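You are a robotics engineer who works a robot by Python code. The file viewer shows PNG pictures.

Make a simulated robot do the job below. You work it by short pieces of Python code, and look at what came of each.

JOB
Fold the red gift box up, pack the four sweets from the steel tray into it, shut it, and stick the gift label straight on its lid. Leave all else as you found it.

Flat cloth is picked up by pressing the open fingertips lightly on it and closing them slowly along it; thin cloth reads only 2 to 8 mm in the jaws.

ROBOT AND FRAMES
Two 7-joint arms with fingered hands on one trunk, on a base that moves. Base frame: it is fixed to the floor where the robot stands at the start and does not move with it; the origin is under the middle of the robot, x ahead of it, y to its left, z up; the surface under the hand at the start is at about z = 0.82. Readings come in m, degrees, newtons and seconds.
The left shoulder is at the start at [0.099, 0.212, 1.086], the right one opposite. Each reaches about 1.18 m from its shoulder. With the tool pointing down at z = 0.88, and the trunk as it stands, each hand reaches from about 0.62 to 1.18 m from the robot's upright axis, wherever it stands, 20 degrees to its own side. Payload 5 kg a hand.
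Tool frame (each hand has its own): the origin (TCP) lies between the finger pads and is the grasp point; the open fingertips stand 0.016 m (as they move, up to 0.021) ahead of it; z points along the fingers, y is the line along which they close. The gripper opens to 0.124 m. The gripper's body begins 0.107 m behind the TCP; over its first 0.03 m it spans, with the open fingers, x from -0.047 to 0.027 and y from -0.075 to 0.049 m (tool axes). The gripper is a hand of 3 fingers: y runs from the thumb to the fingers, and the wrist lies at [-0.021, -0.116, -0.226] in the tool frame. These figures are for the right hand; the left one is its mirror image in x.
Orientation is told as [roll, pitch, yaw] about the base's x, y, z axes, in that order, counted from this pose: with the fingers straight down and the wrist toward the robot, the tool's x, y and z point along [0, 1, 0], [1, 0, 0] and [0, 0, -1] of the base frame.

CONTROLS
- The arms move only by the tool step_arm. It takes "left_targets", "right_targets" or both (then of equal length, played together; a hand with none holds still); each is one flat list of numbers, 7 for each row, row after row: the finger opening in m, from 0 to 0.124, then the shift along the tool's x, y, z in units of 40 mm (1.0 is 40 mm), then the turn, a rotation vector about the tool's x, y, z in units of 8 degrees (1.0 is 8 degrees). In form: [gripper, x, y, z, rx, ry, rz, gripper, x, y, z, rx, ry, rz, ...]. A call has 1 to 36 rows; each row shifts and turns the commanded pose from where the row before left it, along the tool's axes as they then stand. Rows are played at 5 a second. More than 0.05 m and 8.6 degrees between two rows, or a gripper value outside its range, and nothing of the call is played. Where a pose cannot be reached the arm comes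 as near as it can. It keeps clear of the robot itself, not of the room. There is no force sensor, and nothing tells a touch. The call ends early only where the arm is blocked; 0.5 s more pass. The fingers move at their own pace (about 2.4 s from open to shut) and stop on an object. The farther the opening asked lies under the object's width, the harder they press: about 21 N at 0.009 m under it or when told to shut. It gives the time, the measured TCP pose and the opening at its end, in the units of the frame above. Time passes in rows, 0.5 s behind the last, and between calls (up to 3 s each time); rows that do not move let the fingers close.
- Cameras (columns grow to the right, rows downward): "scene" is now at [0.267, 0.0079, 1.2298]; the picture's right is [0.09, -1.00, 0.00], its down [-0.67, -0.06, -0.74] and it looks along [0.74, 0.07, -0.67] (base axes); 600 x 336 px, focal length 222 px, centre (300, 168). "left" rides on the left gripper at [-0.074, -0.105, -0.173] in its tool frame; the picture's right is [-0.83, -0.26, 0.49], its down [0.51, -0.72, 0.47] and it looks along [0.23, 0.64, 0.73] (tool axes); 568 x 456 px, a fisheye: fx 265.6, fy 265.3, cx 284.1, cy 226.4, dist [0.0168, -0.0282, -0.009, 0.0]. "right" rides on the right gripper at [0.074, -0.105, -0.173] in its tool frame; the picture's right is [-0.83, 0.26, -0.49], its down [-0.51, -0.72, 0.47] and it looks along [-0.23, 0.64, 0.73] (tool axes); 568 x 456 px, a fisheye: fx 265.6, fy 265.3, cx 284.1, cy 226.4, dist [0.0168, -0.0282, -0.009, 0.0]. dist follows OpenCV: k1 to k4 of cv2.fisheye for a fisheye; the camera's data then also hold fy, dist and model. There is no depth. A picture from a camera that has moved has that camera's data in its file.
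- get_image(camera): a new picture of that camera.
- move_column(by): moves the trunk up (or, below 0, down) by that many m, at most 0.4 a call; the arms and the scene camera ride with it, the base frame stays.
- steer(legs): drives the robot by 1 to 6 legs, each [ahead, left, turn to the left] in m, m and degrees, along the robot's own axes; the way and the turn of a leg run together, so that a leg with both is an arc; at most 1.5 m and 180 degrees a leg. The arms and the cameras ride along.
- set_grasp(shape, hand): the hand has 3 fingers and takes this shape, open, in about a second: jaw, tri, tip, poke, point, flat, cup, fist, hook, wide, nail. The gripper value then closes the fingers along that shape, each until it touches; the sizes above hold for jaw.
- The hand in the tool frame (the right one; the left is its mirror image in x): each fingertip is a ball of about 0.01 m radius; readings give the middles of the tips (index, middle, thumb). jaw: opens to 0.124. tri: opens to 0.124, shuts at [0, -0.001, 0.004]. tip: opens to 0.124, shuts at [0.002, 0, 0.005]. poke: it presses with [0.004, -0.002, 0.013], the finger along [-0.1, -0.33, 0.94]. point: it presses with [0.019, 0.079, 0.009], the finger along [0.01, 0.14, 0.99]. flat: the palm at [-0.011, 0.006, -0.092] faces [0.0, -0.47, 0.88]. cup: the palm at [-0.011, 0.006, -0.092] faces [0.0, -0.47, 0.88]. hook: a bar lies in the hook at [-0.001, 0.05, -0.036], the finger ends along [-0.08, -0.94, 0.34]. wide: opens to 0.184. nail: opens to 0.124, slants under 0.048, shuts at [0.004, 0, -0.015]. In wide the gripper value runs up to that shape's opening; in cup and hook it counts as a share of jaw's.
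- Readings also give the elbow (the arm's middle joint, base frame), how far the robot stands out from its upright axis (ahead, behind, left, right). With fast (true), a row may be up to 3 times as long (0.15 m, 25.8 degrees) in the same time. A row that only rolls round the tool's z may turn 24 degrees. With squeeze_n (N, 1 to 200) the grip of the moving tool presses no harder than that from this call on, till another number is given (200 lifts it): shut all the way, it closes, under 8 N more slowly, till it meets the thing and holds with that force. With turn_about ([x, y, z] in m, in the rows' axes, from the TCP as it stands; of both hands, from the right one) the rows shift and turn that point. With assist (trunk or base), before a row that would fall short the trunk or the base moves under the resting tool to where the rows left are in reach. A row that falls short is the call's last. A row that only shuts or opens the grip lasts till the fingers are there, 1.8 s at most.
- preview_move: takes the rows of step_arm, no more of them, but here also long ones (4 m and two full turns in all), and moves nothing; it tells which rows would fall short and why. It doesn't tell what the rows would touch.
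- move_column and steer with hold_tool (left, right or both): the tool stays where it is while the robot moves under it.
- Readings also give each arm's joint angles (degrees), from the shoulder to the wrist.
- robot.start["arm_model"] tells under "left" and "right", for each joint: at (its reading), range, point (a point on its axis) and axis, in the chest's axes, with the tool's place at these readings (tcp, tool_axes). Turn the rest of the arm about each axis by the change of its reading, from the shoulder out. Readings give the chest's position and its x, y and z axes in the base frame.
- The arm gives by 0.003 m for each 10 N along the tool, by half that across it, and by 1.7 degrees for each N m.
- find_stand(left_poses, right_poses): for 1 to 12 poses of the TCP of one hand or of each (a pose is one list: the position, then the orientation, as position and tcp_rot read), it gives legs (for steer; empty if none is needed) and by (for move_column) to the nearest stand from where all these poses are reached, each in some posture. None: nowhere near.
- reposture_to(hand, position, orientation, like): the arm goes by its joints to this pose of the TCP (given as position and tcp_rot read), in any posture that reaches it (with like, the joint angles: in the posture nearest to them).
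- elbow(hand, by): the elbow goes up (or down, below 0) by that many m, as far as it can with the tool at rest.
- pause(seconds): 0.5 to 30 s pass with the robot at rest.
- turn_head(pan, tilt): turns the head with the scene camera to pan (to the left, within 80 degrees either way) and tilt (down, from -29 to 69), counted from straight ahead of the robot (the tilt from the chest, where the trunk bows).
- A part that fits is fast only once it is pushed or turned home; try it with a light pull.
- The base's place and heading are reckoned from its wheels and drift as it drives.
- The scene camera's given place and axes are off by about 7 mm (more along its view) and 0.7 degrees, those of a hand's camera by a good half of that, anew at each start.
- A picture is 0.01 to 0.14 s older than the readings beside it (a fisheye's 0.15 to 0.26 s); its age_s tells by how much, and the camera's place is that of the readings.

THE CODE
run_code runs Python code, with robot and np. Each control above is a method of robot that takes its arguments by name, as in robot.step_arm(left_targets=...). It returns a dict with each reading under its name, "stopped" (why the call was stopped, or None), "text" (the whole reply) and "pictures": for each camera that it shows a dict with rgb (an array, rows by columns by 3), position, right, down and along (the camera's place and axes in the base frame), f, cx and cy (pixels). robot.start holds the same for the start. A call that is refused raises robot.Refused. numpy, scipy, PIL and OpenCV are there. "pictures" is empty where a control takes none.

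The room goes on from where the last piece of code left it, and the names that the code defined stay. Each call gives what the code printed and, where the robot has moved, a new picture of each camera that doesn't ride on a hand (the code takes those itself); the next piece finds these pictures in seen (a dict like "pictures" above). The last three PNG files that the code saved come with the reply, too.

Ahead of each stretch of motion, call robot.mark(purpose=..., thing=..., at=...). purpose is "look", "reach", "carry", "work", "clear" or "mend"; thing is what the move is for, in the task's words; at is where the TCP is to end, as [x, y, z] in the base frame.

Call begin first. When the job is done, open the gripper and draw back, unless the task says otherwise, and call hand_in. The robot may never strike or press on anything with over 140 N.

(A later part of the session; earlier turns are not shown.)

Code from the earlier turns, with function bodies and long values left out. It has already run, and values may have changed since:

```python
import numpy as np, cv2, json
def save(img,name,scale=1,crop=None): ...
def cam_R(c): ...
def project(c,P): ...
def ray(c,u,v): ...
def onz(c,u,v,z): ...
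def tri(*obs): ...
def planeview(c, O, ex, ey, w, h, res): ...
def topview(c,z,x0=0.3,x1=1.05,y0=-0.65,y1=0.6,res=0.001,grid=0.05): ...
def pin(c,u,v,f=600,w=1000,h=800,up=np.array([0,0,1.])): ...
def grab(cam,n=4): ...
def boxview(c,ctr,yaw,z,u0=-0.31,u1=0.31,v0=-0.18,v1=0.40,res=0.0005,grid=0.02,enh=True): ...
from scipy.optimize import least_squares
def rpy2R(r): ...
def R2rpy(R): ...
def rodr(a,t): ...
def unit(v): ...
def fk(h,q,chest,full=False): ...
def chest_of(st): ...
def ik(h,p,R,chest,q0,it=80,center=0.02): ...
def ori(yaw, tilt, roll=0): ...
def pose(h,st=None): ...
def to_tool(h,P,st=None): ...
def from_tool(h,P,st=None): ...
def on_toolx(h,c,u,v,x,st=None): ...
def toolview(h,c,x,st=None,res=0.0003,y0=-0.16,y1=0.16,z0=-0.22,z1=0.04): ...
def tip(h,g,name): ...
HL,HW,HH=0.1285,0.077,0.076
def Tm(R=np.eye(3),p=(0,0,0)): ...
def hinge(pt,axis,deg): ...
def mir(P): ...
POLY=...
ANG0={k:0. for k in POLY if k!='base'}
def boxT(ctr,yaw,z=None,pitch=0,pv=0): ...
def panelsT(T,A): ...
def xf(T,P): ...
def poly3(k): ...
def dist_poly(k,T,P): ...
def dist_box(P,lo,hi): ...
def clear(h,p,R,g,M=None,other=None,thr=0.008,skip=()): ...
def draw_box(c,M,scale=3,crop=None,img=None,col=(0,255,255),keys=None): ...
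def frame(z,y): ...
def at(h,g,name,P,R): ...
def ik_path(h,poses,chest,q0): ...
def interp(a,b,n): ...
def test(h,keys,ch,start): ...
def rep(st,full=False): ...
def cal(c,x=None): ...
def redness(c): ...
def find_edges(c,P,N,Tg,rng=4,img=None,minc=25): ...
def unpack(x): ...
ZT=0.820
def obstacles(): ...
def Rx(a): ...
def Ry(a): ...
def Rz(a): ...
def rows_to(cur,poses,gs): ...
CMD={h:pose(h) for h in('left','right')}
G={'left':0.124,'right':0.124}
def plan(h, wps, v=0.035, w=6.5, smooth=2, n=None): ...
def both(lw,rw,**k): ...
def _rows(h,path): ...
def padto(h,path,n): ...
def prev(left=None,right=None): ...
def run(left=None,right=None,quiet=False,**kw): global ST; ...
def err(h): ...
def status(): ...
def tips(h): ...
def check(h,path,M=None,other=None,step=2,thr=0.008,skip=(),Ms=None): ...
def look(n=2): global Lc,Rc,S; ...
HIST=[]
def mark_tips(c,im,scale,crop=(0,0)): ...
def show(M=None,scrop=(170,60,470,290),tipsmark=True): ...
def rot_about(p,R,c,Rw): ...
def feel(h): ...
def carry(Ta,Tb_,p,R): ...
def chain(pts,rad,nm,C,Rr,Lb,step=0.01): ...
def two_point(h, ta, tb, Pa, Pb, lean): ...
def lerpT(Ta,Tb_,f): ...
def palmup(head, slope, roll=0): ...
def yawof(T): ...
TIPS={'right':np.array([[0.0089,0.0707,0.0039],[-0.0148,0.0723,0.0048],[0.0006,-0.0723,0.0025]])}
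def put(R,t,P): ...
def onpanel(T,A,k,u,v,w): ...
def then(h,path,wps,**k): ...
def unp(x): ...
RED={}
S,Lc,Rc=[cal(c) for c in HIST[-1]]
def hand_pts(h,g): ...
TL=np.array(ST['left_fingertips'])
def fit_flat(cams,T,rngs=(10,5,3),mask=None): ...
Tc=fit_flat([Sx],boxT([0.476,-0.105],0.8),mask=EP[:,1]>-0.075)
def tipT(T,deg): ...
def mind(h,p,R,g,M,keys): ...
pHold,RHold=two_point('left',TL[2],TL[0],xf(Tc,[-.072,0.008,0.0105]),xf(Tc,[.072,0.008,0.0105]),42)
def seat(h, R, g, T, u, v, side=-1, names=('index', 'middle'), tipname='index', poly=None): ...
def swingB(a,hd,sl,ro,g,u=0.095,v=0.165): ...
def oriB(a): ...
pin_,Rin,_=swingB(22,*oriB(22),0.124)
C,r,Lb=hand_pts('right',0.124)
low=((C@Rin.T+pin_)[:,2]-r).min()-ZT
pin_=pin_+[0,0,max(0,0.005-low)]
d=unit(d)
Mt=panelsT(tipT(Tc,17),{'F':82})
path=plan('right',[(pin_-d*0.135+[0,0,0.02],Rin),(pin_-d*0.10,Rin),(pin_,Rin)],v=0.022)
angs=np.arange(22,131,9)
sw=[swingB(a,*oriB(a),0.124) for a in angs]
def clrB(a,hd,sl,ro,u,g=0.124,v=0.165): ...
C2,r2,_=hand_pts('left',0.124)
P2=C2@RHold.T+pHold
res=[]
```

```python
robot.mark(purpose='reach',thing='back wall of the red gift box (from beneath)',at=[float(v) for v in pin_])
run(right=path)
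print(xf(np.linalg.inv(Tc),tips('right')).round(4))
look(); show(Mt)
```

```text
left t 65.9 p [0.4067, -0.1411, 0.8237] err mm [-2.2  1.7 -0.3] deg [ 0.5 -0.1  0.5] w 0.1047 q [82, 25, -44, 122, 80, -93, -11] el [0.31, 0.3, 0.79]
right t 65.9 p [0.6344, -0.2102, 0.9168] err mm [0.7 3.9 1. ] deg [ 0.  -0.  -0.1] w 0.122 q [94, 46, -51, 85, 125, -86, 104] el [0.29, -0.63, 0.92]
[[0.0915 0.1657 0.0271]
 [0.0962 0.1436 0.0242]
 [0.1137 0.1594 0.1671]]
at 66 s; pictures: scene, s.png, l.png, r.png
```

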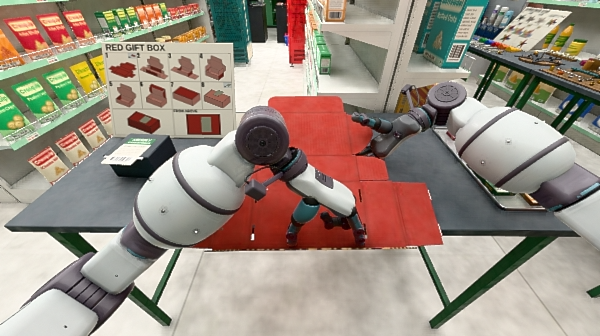

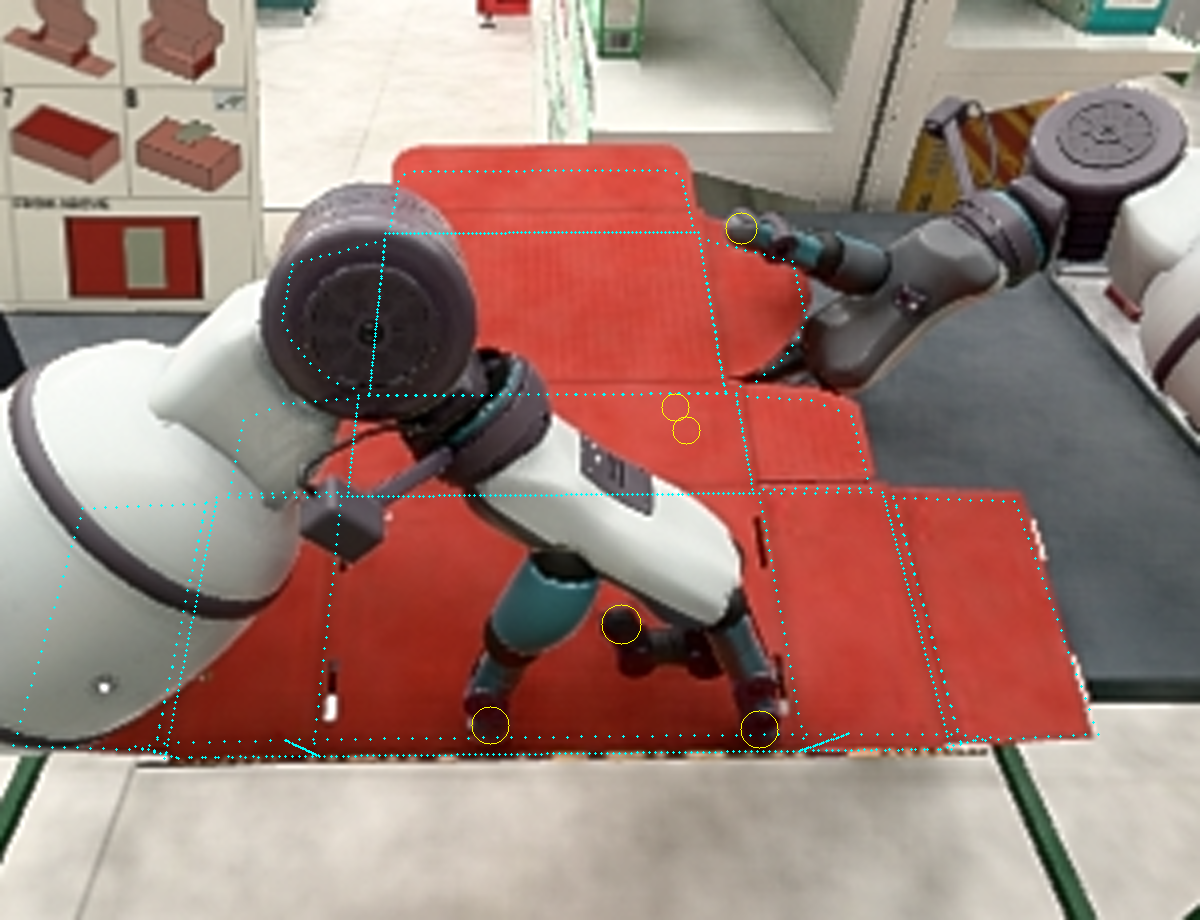

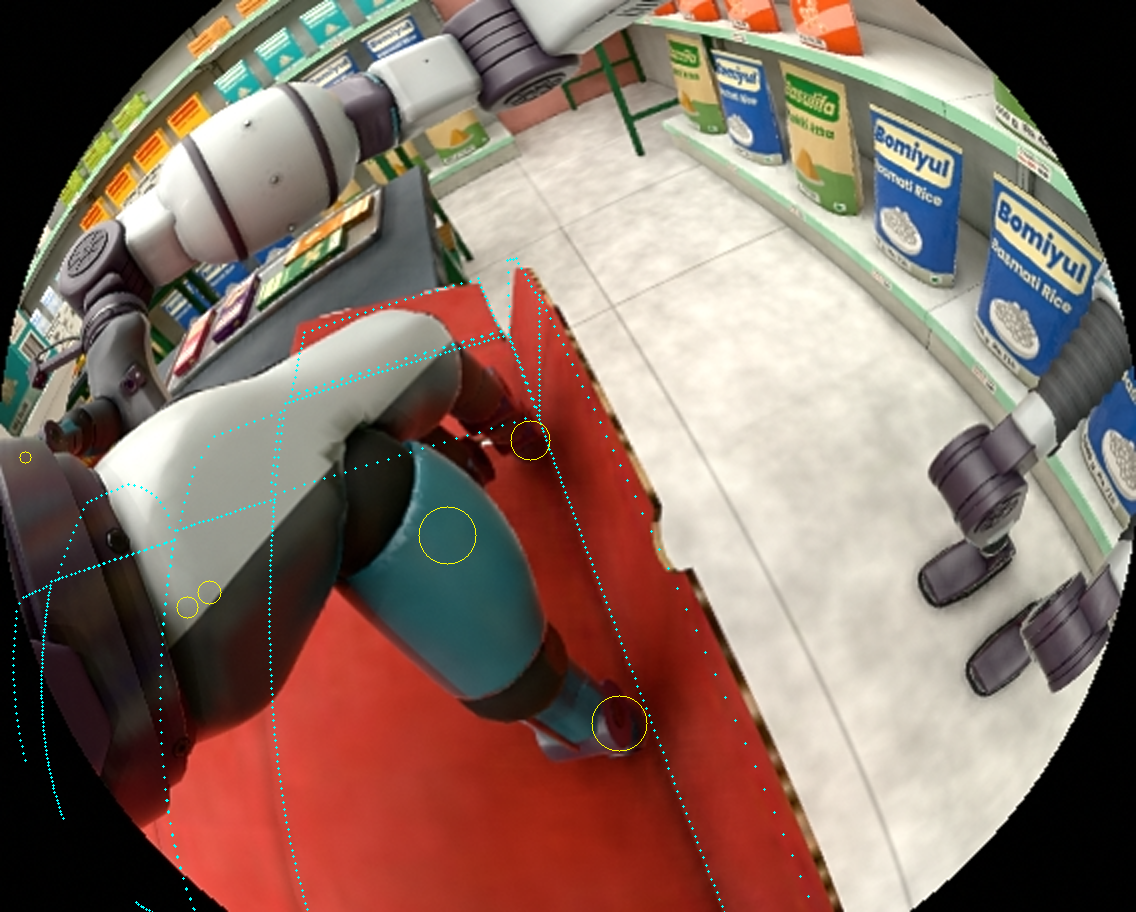

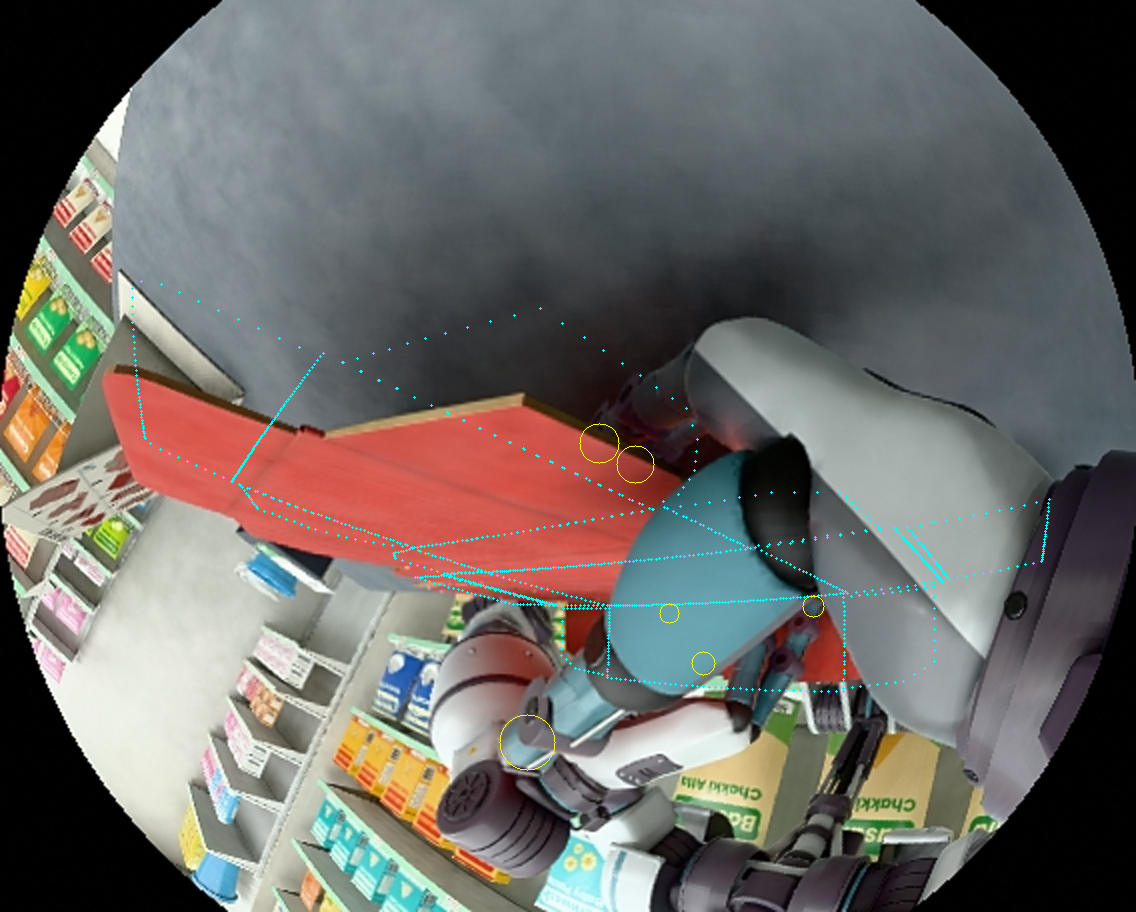

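```python
p,R=CMD['left']
M11=panelsT(tipT(Tc,11),{'F':82})
a1=plan('left',[(p+[0.002,0,0.010],R)],v=0.0025)
Rm=interp((p,R),(pHold,RHold),3)[0][1]; pm=put(Rm,(TL[0]+TL[2])/2,xf(Tc,[0.025,-0.03,0.025]))
a2=then('left',a1,[pm,(pHold+[0,0,0.016],RHold)],v=0.02)
check('left',a2,M11,step=1); prev(a1+a2)
robot.mark(purpose='reach',thing='red gift box (hold its base down)',at=[float(v) for v in pHold-[0,0,0.006]])
run(a1+a2); feel('left')
look(); show(M11)
```

```text
left 0 ['base/indextip:6']
  left 7 ['base/indextip:7']
  left 8 ['base/indextip:7']
left 9 rows; end q [ 92.  42. -63. 139.  40. -68. -14.] elbow [0.3  0.42 0.89]
['every row is in reach', 'left fingertips at the last pose, as now bent (base frame): [[0.482, -0.177, 0.848], [0.451, -0.103, 0.901], [0.479, -0.038, 0.849]]']
left t 71.8 p [0.4787, -0.1058, 0.8502] err mm [-0.9  1.8 -0.3] deg [0.1 0.1 0.1] w 0.111 q [78, 34, -47, 139, 40, -78, -26] el [0.27, 0.38, 0.79]
right t 71.8 p [0.6345, -0.2104, 0.9168] err mm [0.8 3.7 1. ] deg [ 0.   0.1 -0.1] w 0.1209 q [94, 46, -51, 85, 125, -86, 105] el [0.28, -0.62, 0.92]
  cmd z 0.8505 err [-0.9  1.8 -0.3] [0.1 0.1 0.1] tips [0.8482 0.9007 0.8482] [[-0.2, 69.7, 3.0], [12.9, -3.6, -56.3], [0.2, -72.3, 2.3]]
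at 72 s; pictures: scene, s.png, l.png, r.png
```

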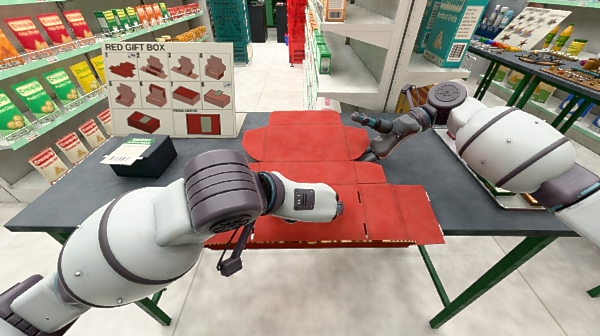

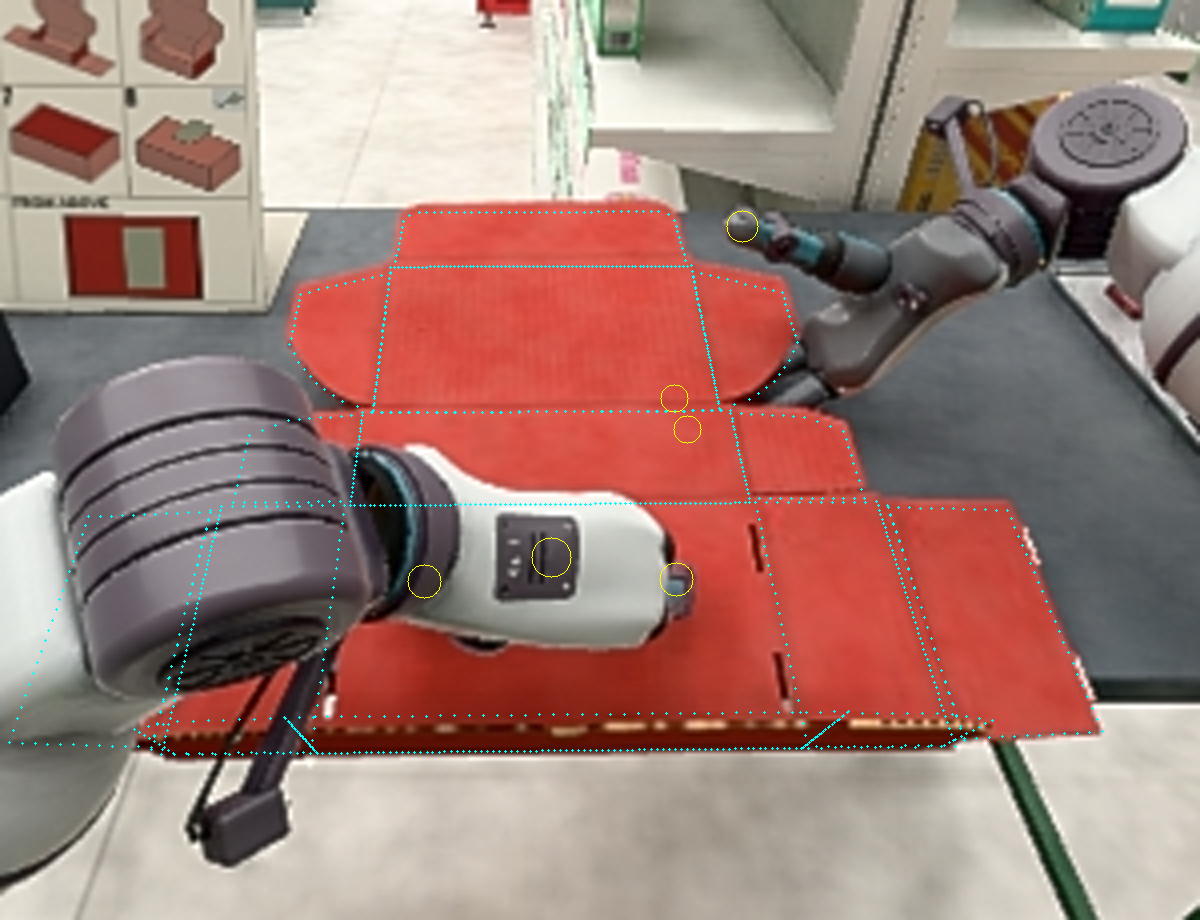

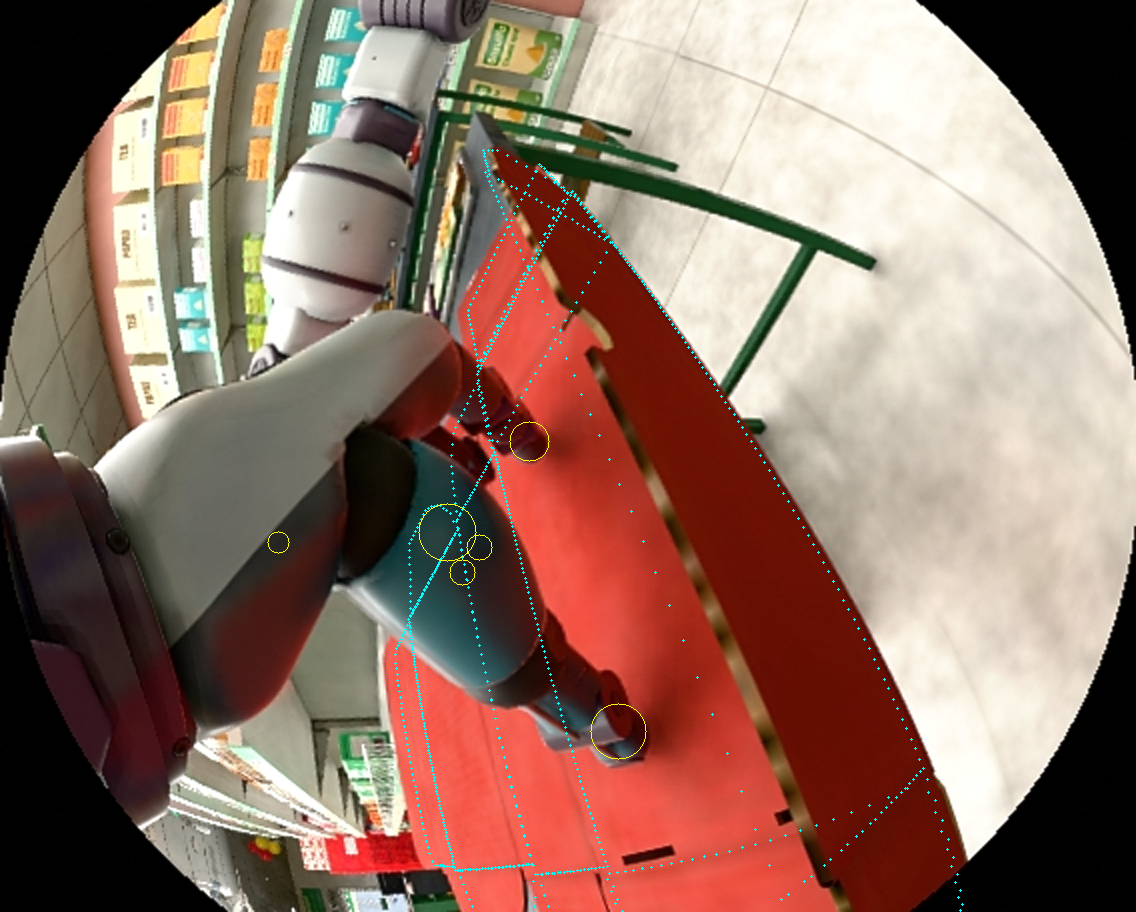

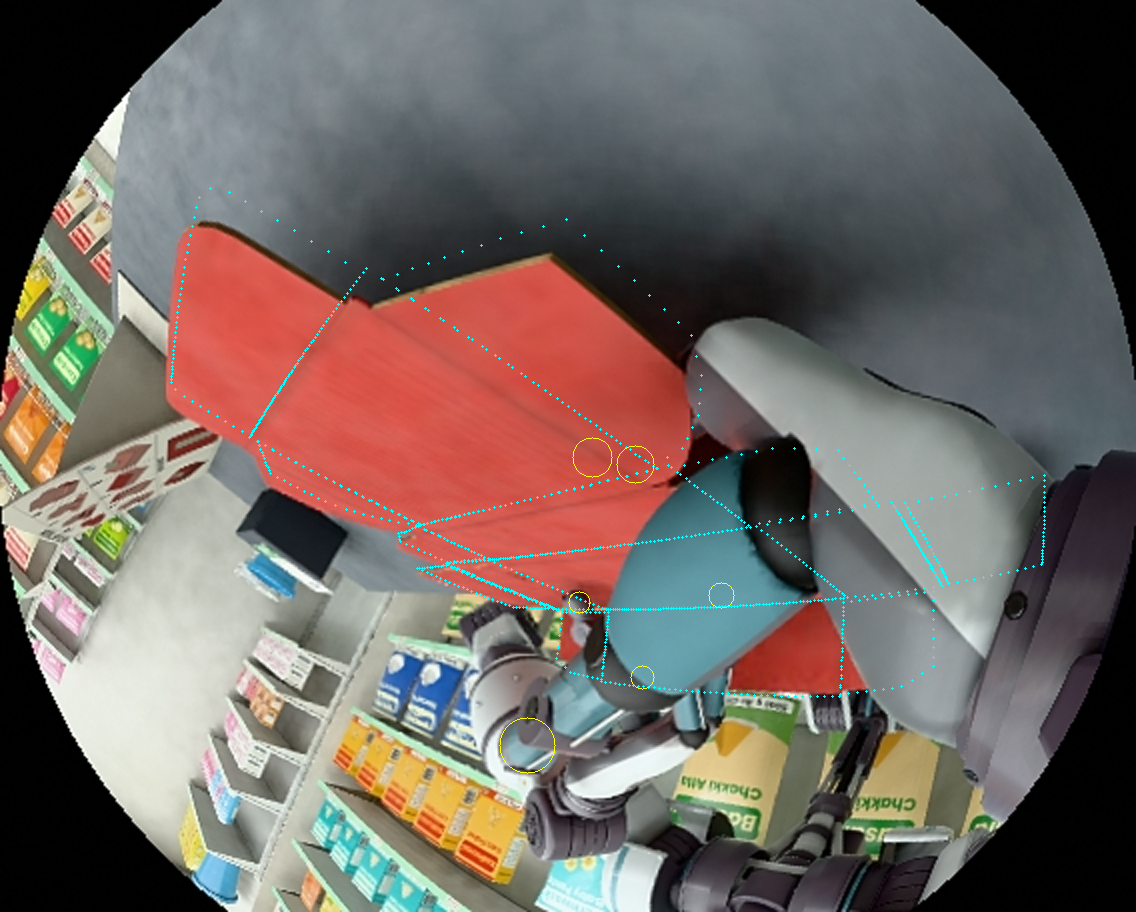

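```python
def oriB(a): return np.interp(a,[30,70],[107,107]),np.interp(a,[20,50,130],[9,7,15]),np.interp(a,[30,125],[0,-85])
def poseB(a,u=None):
    u=np.interp(a,[30,130],[0.095,0.102]) if u is None else u
    p,R,M=swingB(a,*oriB(a),0.124,u); return p,R
run(plan('left',[(pHold-[0,0,0.006],RHold)],v=0.005),quiet=True); feel('left'); feel('right')
wp=[poseB(a) for a in (36,45,55,63,70)]
robot.mark(purpose='work',thing='back wall of the red gift box (fold up)',at=[float(v) for v in poseB(128)[0]])
run(right=plan('right',wp,v=0.012,w=5)); feel('left'); feel('right')
look(); show(panelsT(Tc,{'F':80,'B':70}),(170,20,470,270))
```

```text
cmd z 0.8285 err [-1.3  1.3  6.9] [-0.2 -0.4  0.2] tips [0.8367 0.8856 0.8353] [[2.3, 71.2, 1.4], [12.9, -3.6, -56.3], [3.1, -72.6, 1.9]]
  cmd z 0.9158 err [0.4 3.5 0.9] [ 0.   0.  -0.1] tips [0.8504 0.8451 0.9884] [[7.7, 67.8, 5.1], [-14.8, 72.3, 4.8], [-0.4, -72.2, 1.4]]
left t 78.2 p [0.4777, -0.1086, 0.8352] err mm [-1.9 -1.   6.7] deg [-0.3 -0.5 -0.6] w 0.1096 q [76, 35, -48, 139, 38, -75, -27] el [0.25, 0.38, 0.79]
right t 78.2 p [0.5643, -0.2301, 0.9499] err mm [0.9 0.3 0.8] deg [-0.  -0.  -0.2] w 0.1214 q [84, 55, -40, 100, 125, -73, 78] el [0.21, -0.67, 0.91]
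  cmd z 0.8285 err [-1.9 -1.   6.7] [-0.3 -0.5 -0.6] tips [0.8312 0.8854 0.832 ] [[-0.9, 63.8, 5.7], [12.9, -3.6, -56.3], [-1.1, -72.8, 2.1]]
  cmd z 0.9491 err [0.9 0.3 0.8] [-0.  -0.  -0.2] tips [0.8977 0.8832 1.0096] [[8.5, 70.6, 3.7], [-16.2, 70.9, 4.7], [0.4, -73.0, 2.1]]
at 79 s; pictures: scene, s.png, l.png, r.png
```

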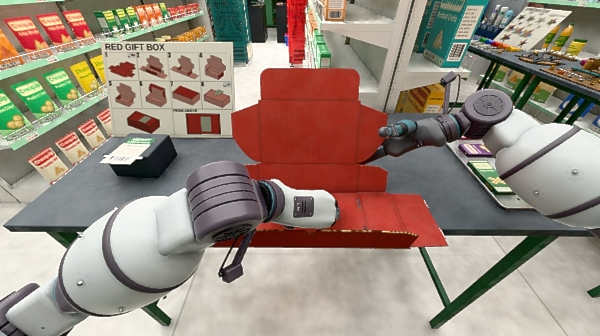

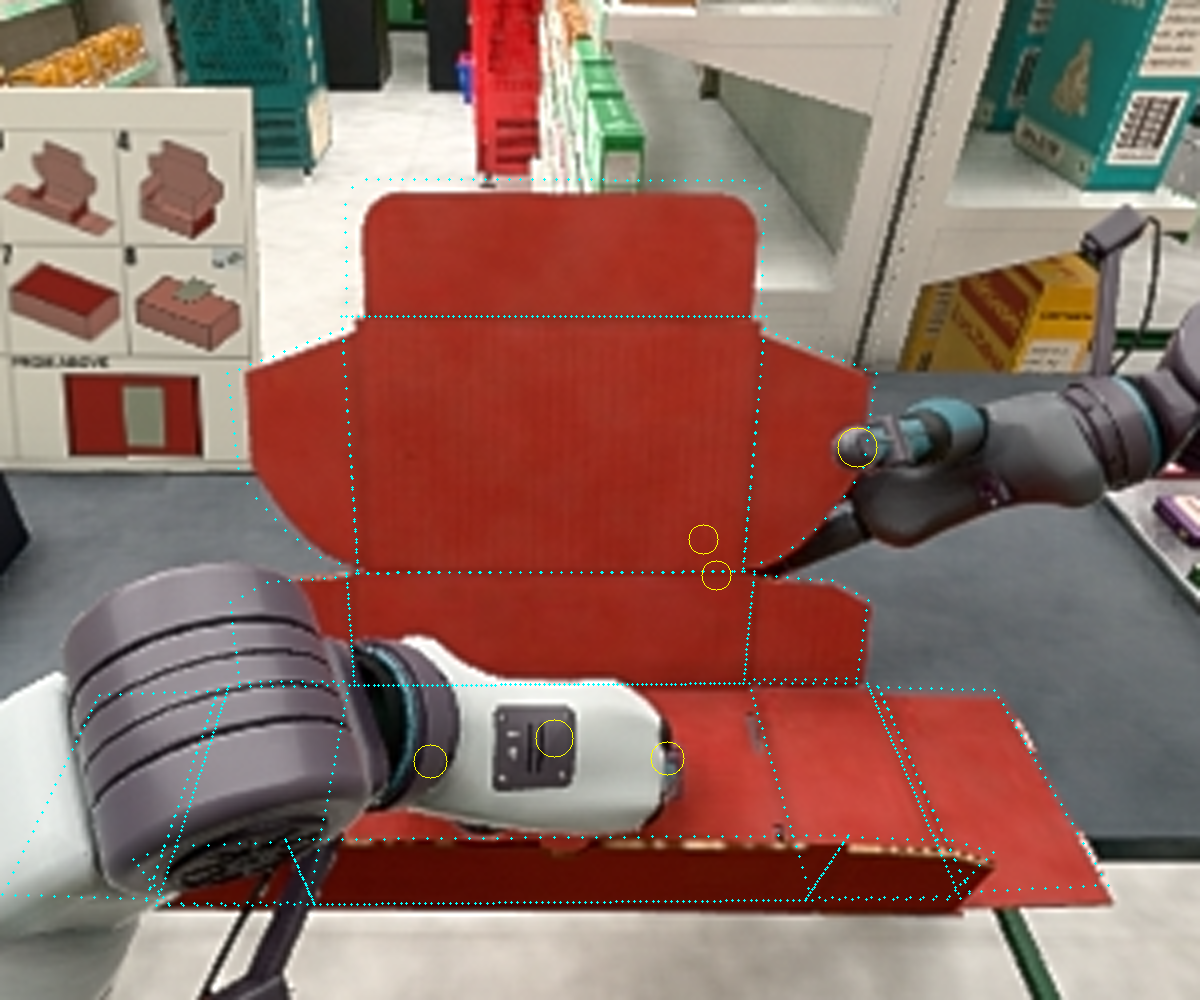

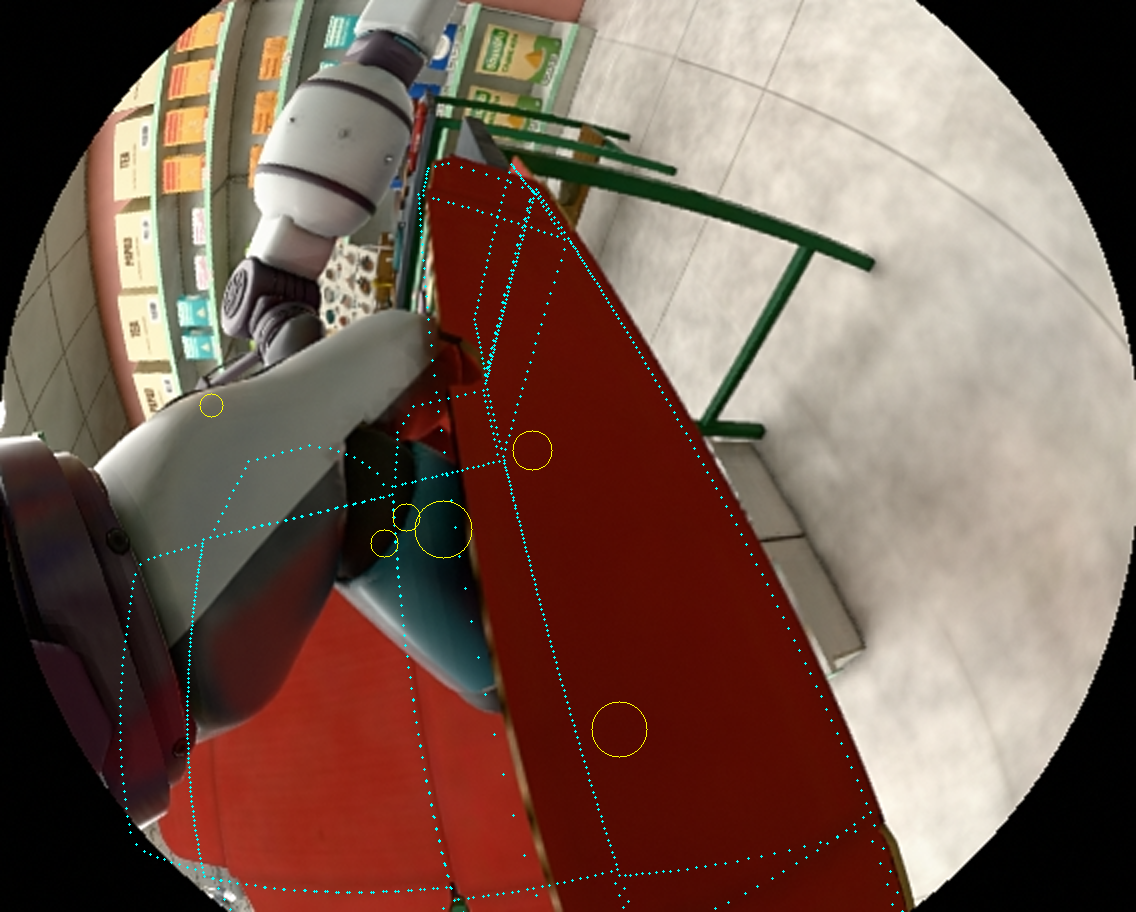

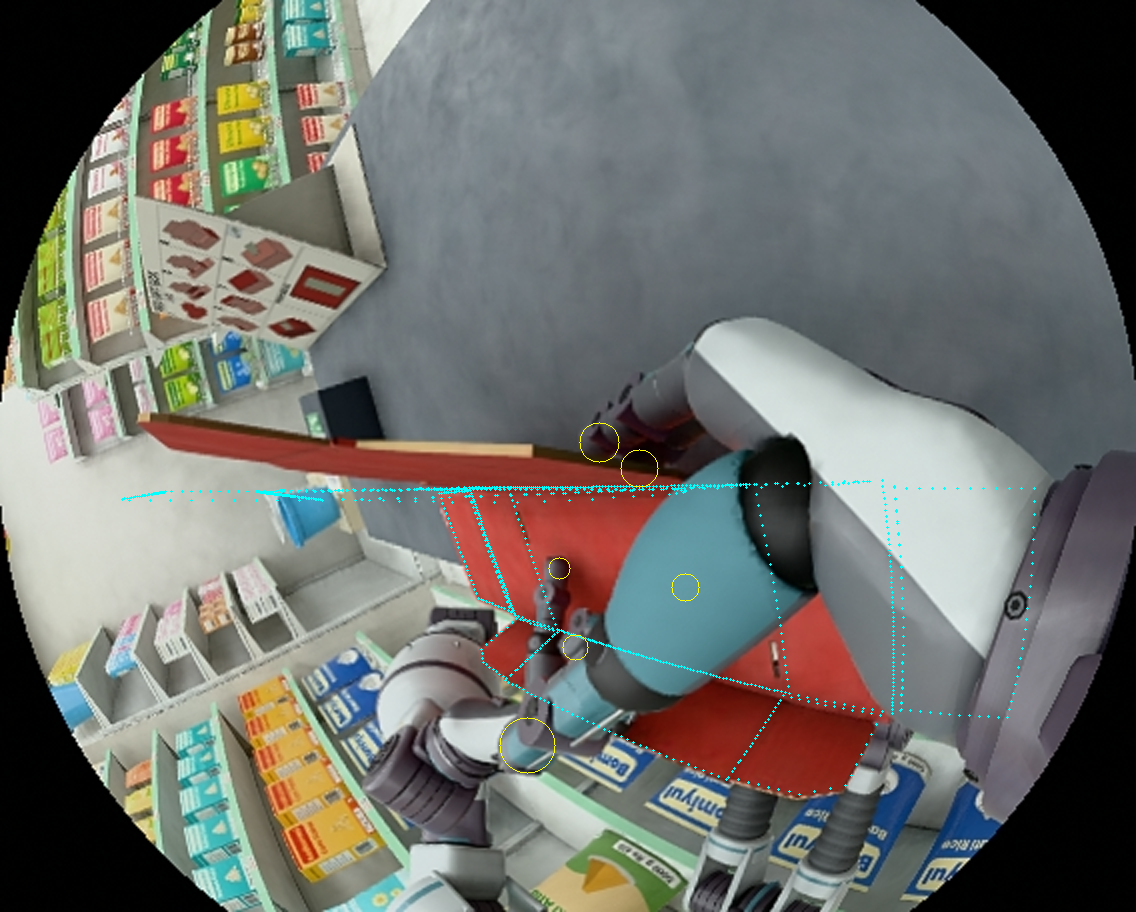

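```python
HINGE={'F':[((-.125,-HW),(.125,-HW))],'B':[((-.125,HW),(.125,HW))]}
SAMP={}
for k,V in POLY.items():
    V=np.array(V); W_=np.roll(V,-1,0); ctr=V.mean(0); P=[];N=[];Tg=[]
    for a,b in zip(V,W_):
        Ln=np.linalg.norm(b-a)
        if Ln<0.012: continue
        t=(b-a)/Ln; n=np.array([t[1],-t[0]]); n*=np.sign(n@((a+b)/2-ctr))
        for f in np.arange(0.005,Ln-0.003,0.007):
            q=a+t*f
            if k=='F' and abs(q[0])<0.014 and q[1]<-0.15: continue
            if k[0]=='i' and abs(q[0])>0.28 and 0.02<abs(q[1])<0.06: continue
            P.append([*(q*0.998),0]);N.append([*n,0]);Tg.append([*t,0])
    if P: SAMP[k]=(np.array(P),np.array(N),np.array(Tg))
def hits(M,o,D,tmax,skip=None):
    # does the ray o+t*D (t<tmax) meet a panel
    out=np.zeros(len(D),bool)
    for k,T in M.items():
        if k==skip: continue
        ol=(o-T[:3,3])@T[:3,:3]; dl=D@T[:3,:3]
        with np.errstate(all='ignore'): t=-ol[2]/dl[:,2]
        Q=ol[:2]+np.nan_to_num(t)[:,None]*dl[:,:2]; V=np.array(POLY[k]); E=np.roll(V,-1,0)-V; Dd=Q[:,None]-V[None]
        cr=E[None,:,0]*Dd[...,1]-E[None,:,1]*Dd[...,0]
        out|=((cr>=0).all(1)|(cr<=0).all(1))&(t>0)&(t<tmax)
    return out
def robot_spheres(st):
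    Cs=[];rs=[]
    for h in('left','right'):
        p,R=pose(h,st); g=GH.get(id(st),G)[h]; C,r,Lb=hand_pts(h,g); m=np.array([l!='cam' for l in Lb])
        Cs.append(C[m]@R.T+p); rs.append(r[m])
        pts=fk(h,st[h+'_joint angles'],chest_of(st),True)[2]; Cs.append(np.linspace(pts[3],pts[5],14)); rs.append(np.full(14,0.075))
    return np.vstack(Cs),np.concatenate(rs)
GH={}
def state_M(X):
    T=boxT([X['x'],X['y']],X['yaw'],0.8212)
    if X.get('tip'): T=tipT(T,X['tip'])
    a={k:v for k,v in X.items() if k in ANG0}
    for s in 'RL':
        if 'r'+s in X: a['s'+s]=a['i'+s]=X['r'+s]/2
    return panelsT(T,a)
def fitX(X,free,cams,pts=(),rngs=(8,4,3),auto=True,keys=None,prior=None):
    X=dict(X); X0=dict(X); sc=np.array([0.001 if k in'xy' else 0.5 for k in free])
    for rng in (rngs if auto else (0,)):
        M=state_M(X); obs=[]
        for c in (cams if auto else ()):
            img=RED.setdefault(id(c['rgb']),redness(c)); o=c['position']; Cs,rs=robot_spheres(c['st'])
            far=np.linalg.norm(Cs-o,axis=1)>rs+0.004; Cs,rs=Cs[far],rs[far]
            for k in (keys or SAMP):
                P,N,Tg=SAMP[k]; T=M[k]; Pw=xf(T,P); Nw=N@T[:3,:3].T; Tw=Tg@T[:3,:3].T
                D=Pw-o; dist=np.linalg.norm(D,axis=1); D/=dist[:,None]
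                vis=~hits(M,o,D,dist-0.004,k)
                side=np.cross(D,Tw); side/=np.linalg.norm(side,axis=1,keepdims=True)+1e-9; side*=np.sign((side*Nw).sum(1))[:,None]
                for e in(1.5,4): vis&=~hits(M,o,D+side*e/c['f'],np.full(len(D),9.),None)
                tt=(Cs-o)@D.T; dd=np.sqrt(np.maximum(((Cs-o)**2).sum(1)[:,None]-tt**2,0))
                vis&=~((dd<rs[:,None]+0.002+tt*4/c['f'])&(tt>0)&(tt<dist[None]+0.01)).any(0)
                if not vis.any(): continue
                q,n,ok=find_edges(c,Pw[vis],side[vis],Tw[vis],rng*(1 if c['cam']=='scene' else 2),img,18)
                if ok.any(): obs.append((c,k,P[vis][ok],q[ok],n[ok]))
        def f(x):
            Y=dict(X); Y.update(zip(free,x)); M=state_M(Y); r=[np.zeros(0)]
            for c,k,P,q,n in obs: r.append(((project(c,xf(M[k],P))-q)*n).sum(1)*(1 if c['cam']=='scene' else 0.4))
            for c,k,a,px in pts:
                w=3 if c['cam']=='scene' else 1.2
                if np.ndim(a)==1: r.append(w*(project(c,xf(M[k],[a[0],a[1],0]))-px))
                else:
                    uv=project(c,xf(M[k],np.c_[np.linspace(a[0],a[1],40),np.zeros(40)])); i=min(np.linalg.norm(uv-px,axis=1).argmin(),38); t=unit(uv[i+1]-uv[i]); d=px-uv[i]
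                    r.append([w*(d[0]*t[1]-d[1]*t[0])])
            r.append((x-np.array([X0[k] for k in free]))/sc*0.02)
            return np.concatenate(r)
        s=least_squares(f,np.array([X[k] for k in free],float),x_scale=sc,loss='soft_l1' if pts else 'cauchy',f_scale=1.0); X.update(zip(free,s.x))
    cnt={}
    for c,k,P,q,n in obs: cnt[k]=cnt.get(k,0)+len(P)
    print({k:round(float(X[k]),4 if k in'xy' else 1) for k in X},'med',np.median(abs(s.fun)).round(2),cnt)
    return X
look(1)
X=dict(x=0.470,y=-0.108,yaw=0.0,F=79,B=64,lid=0)
X=fitX(X,['x','y','yaw','F','B','lid'],[S,Lc,Rc]); show(state_M(X),(170,20,470,270))
X2=fitX(X,['x','y','yaw','F','B','lid'],list(HIST[-2]))
```

```text
{'x': 0.4681, 'y': -0.1074, 'yaw': 0.1, 'F': 80.5, 'B': 66.4, 'lid': -3.9} med 0.36 {'base': 65, 'F': 89, 'lid': 26, 'tuck': 92, 'eBR': 16, 'oR': 20, 'iR': 38, 'dR': 35, 'eFR': 46, 'dL': 45, 'eBL': 6, 'oL': 4, 'eFL': 16, 'iL': 18}
{'x': 0.4684, 'y': -0.1071, 'yaw': 0.0, 'F': 80.1, 'B': 66.5, 'lid': -3.6} med 0.28 {'base': 65, 'F': 89, 'lid': 27, 'tuck': 93, 'eBR': 16, 'oR': 20, 'iR': 38, 'dR': 34, 'eFR': 46, 'dL': 44, 'oL': 2, 'eBL': 5, 'eFL': 16, 'iL': 18}
at 81 s; pictures: s.png, l.png, r.png
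```

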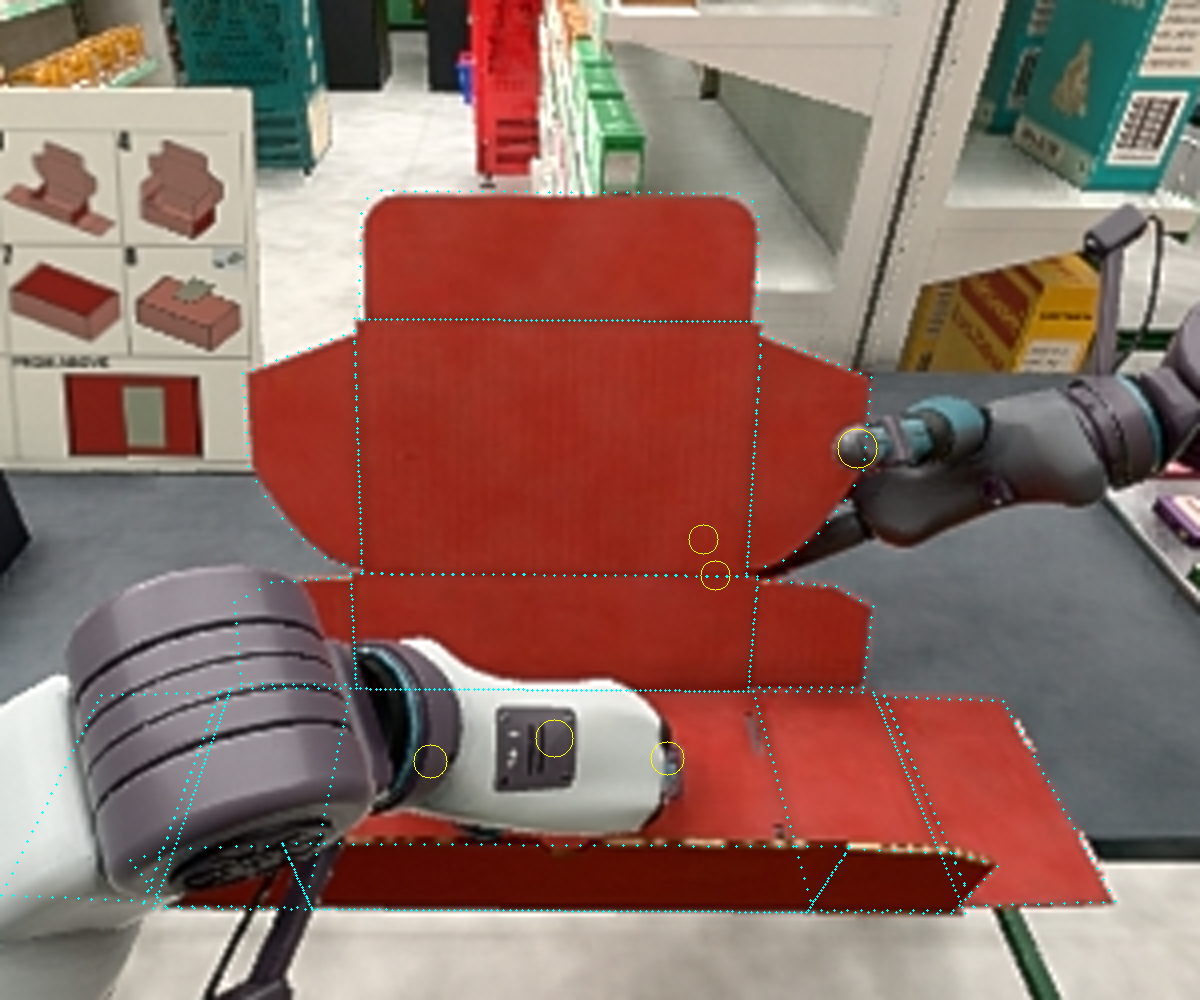

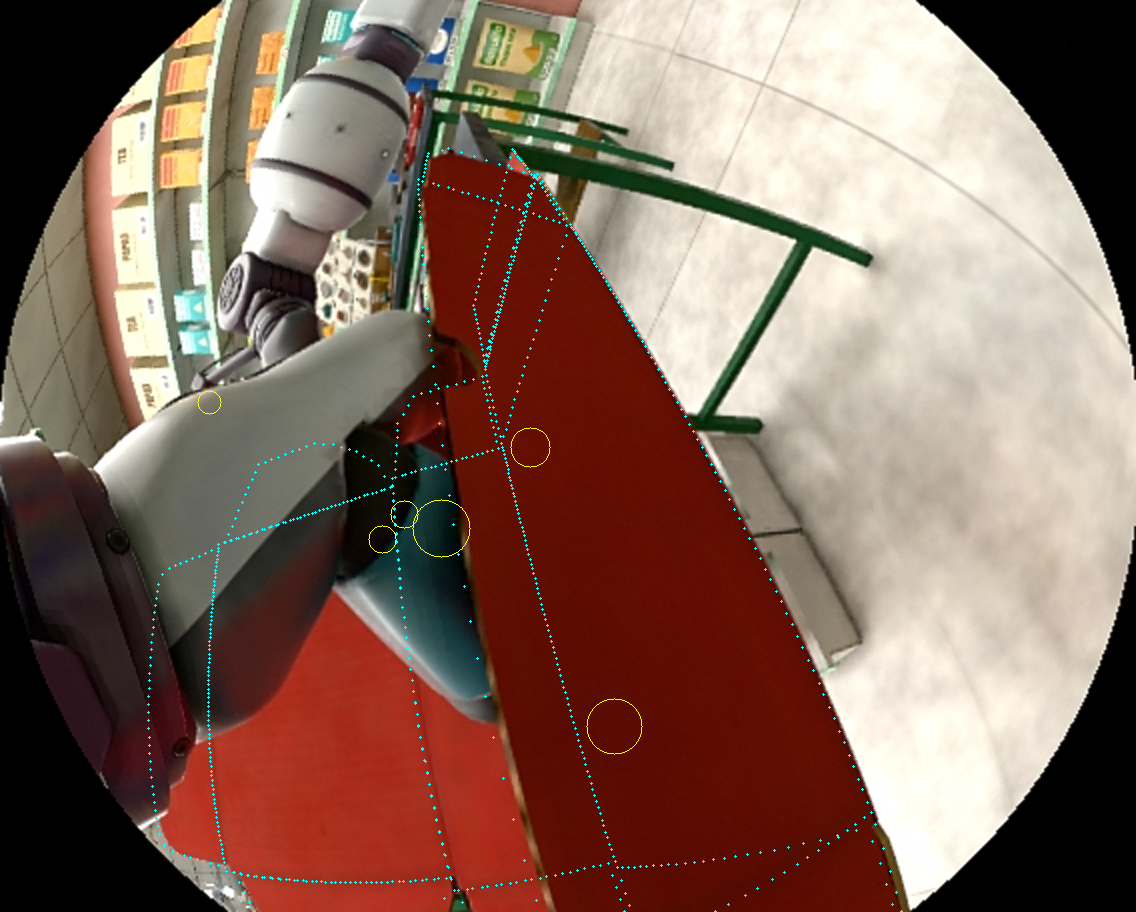

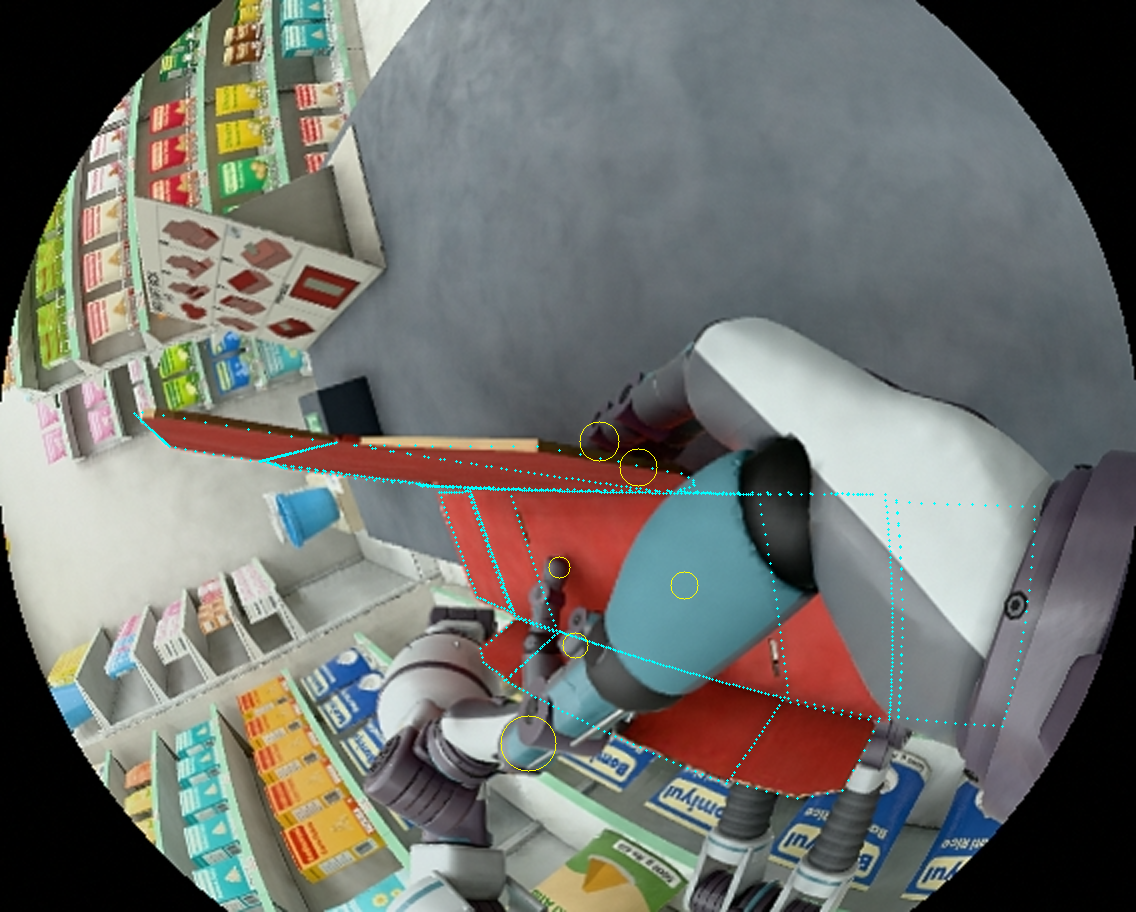

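```python
Tc=boxT([X['x'],X['y']],X['yaw'])
aa=[78,90,102,114,124,132]; bb=[120,105,90,72]
wp=[poseB(a) for a in aa]
check('right',[w+(0.124,) for w in wp],Ms=[panelsT(Tc,{'F':80,'B':a}) for a in aa],step=1,thr=0.008)
p1=plan('right',wp,v=0.014,w=6); p1+=[p1[-1]]
p2=then('right',p1,[poseB(a) for a in bb],v=0.02,w=7)
prev(right=p1+p2)
run(right=p1); feel('left'); feel('right')
look(1); Xp=dict(X,B=128,lid=0); 
robot.mark(purpose='clear',thing='back wall of the red gift box',at=[float(v) for v in p2[-1][0]])
pk=HIST[-1]
run(right=p2); feel('left')
Xp=fitX(Xp,['x','y','yaw','F','B','lid'],list(pk),rngs=(12,6,3))
look(); X=fitX(dict(X,B=84,lid=-2),['x','y','yaw','F','B','lid'],[S,Lc,Rc],rngs=(12,6,3)); show(state_M(X),(170,20,470,270))
save(draw_box(pk[2],state_M(Xp),2),'l.png')
```

```text
right 0 ['B/middletip:0', 'lid/middletip:3']
  right 1 ['B/middletip:0', 'lid/middletip:2']
  right 2 ['B/middletip:0', 'lid/middletip:2', 'dR/middletip:8']
  right 3 ['B/middletip:0', 'lid/middletip:2', 'dR/middletip:7']
  right 4 ['B/middletip:0', 'lid/middletip:2', 'dR/middletip:7']
  right 5 ['B/middletip:0', 'lid/middletip:1', 'dR/middletip:6']
right 6 rows; end q [ 52.  52. -10. 116. 120. -67.  32.] elbow [ 0.09 -0.67  0.81]
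['every row is in reach', 'right fingertips at the last pose, as now bent (base frame): [[0.595, -0.205, 0.899], [0.577, -0.212, 0.884], [0.515, -0.255, 1.008]]']
left t 85.7 p [0.4772, -0.1082, 0.8351] err mm [-2.4 -0.6  6.6] deg [-0.3 -0.3  0. ] w 0.1055 q [76, 35, -48, 139, 38, -76, -27] el [0.25, 0.38, 0.79]
right t 85.7 p [0.4497, -0.2499, 0.9105] err mm [2.4 1.4 2.5] deg [ 0.3 -0.3 -0.3] w 0.1224 q [57, 61, -21, 116, 129, -58, 25] el [0.09, -0.71, 0.87]
  cmd z 0.8285 err [-2.4 -0.6  6.6] [-0.3 -0.3  0. ] tips [0.8319 0.8854 0.8328] [[-1.1, 61.7, 4.4], [12.9, -3.6, -56.3], [0.2, -68.7, 2.2]]
  cmd z 0.9080 err [2.4 1.4 2.5] [ 0.3 -0.3 -0.3] tips [0.9075 0.8829 0.9211] [[8.5, 70.6, 3.7], [-16.6, 71.7, 5.1], [0.4, -73.0, 2.1]]
left t 88.6 p [0.4782, -0.1069, 0.8349] err mm [-1.4  0.7  6.4] deg [-0.3 -0.5  0. ] w 0.1056 q [76, 35, -48, 139, 38, -76, -27] el [0.25, 0.38, 0.79]
right t 88.6 p [0.5538, -0.234, 0.951] err mm [ 1.1 -0.5  1.5] deg [-0.1 -0.1  0.1] w 0.1224 q [83, 56, -40, 102, 125, -72, 76] el [0.2, -0.68, 0.91]
  cmd z 0.8285 err [-1.4  0.7  6.4] [-0.3 -0.5  0. ] tips [0.8315 0.8851 0.8322] [[-0.8, 62.1, 4.9], [12.9, -3.6, -56.3], [-0.3, -68.1, 2.2]]
{'x': 0.469, 'y': -0.1071, 'yaw': -0.4, 'F': 82.3, 'B': 128.9, 'lid': -1.7} med 0.26 {'base': 69, 'F': 88, 'tuck': 52, 'oR': 20, 'iR': 43, 'dR': 33, 'eFR': 36, 'lid': 3, 'oL': 11, 'B': 5, 'eBL': 18, 'iL': 8, 'dL': 23}
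{'x': 0.4687, 'y': -0.1076, 'yaw': -0.2, 'F': 80.5, 'B': 82.5, 'lid': -0.3} med 0.2 {'base': 85, 'F': 86, 'lid': 4, 'tuck': 88, 'eBR': 15, 'oR': 20, 'iR': 38, 'dR': 23, 'eFR': 45, 'dL': 40, 'oL': 12, 'B': 22, 'eBL': 20, 'eFL': 6, 'iL': 6}
at 90 s; pictures: scene, s.png, r.png, l.png
```

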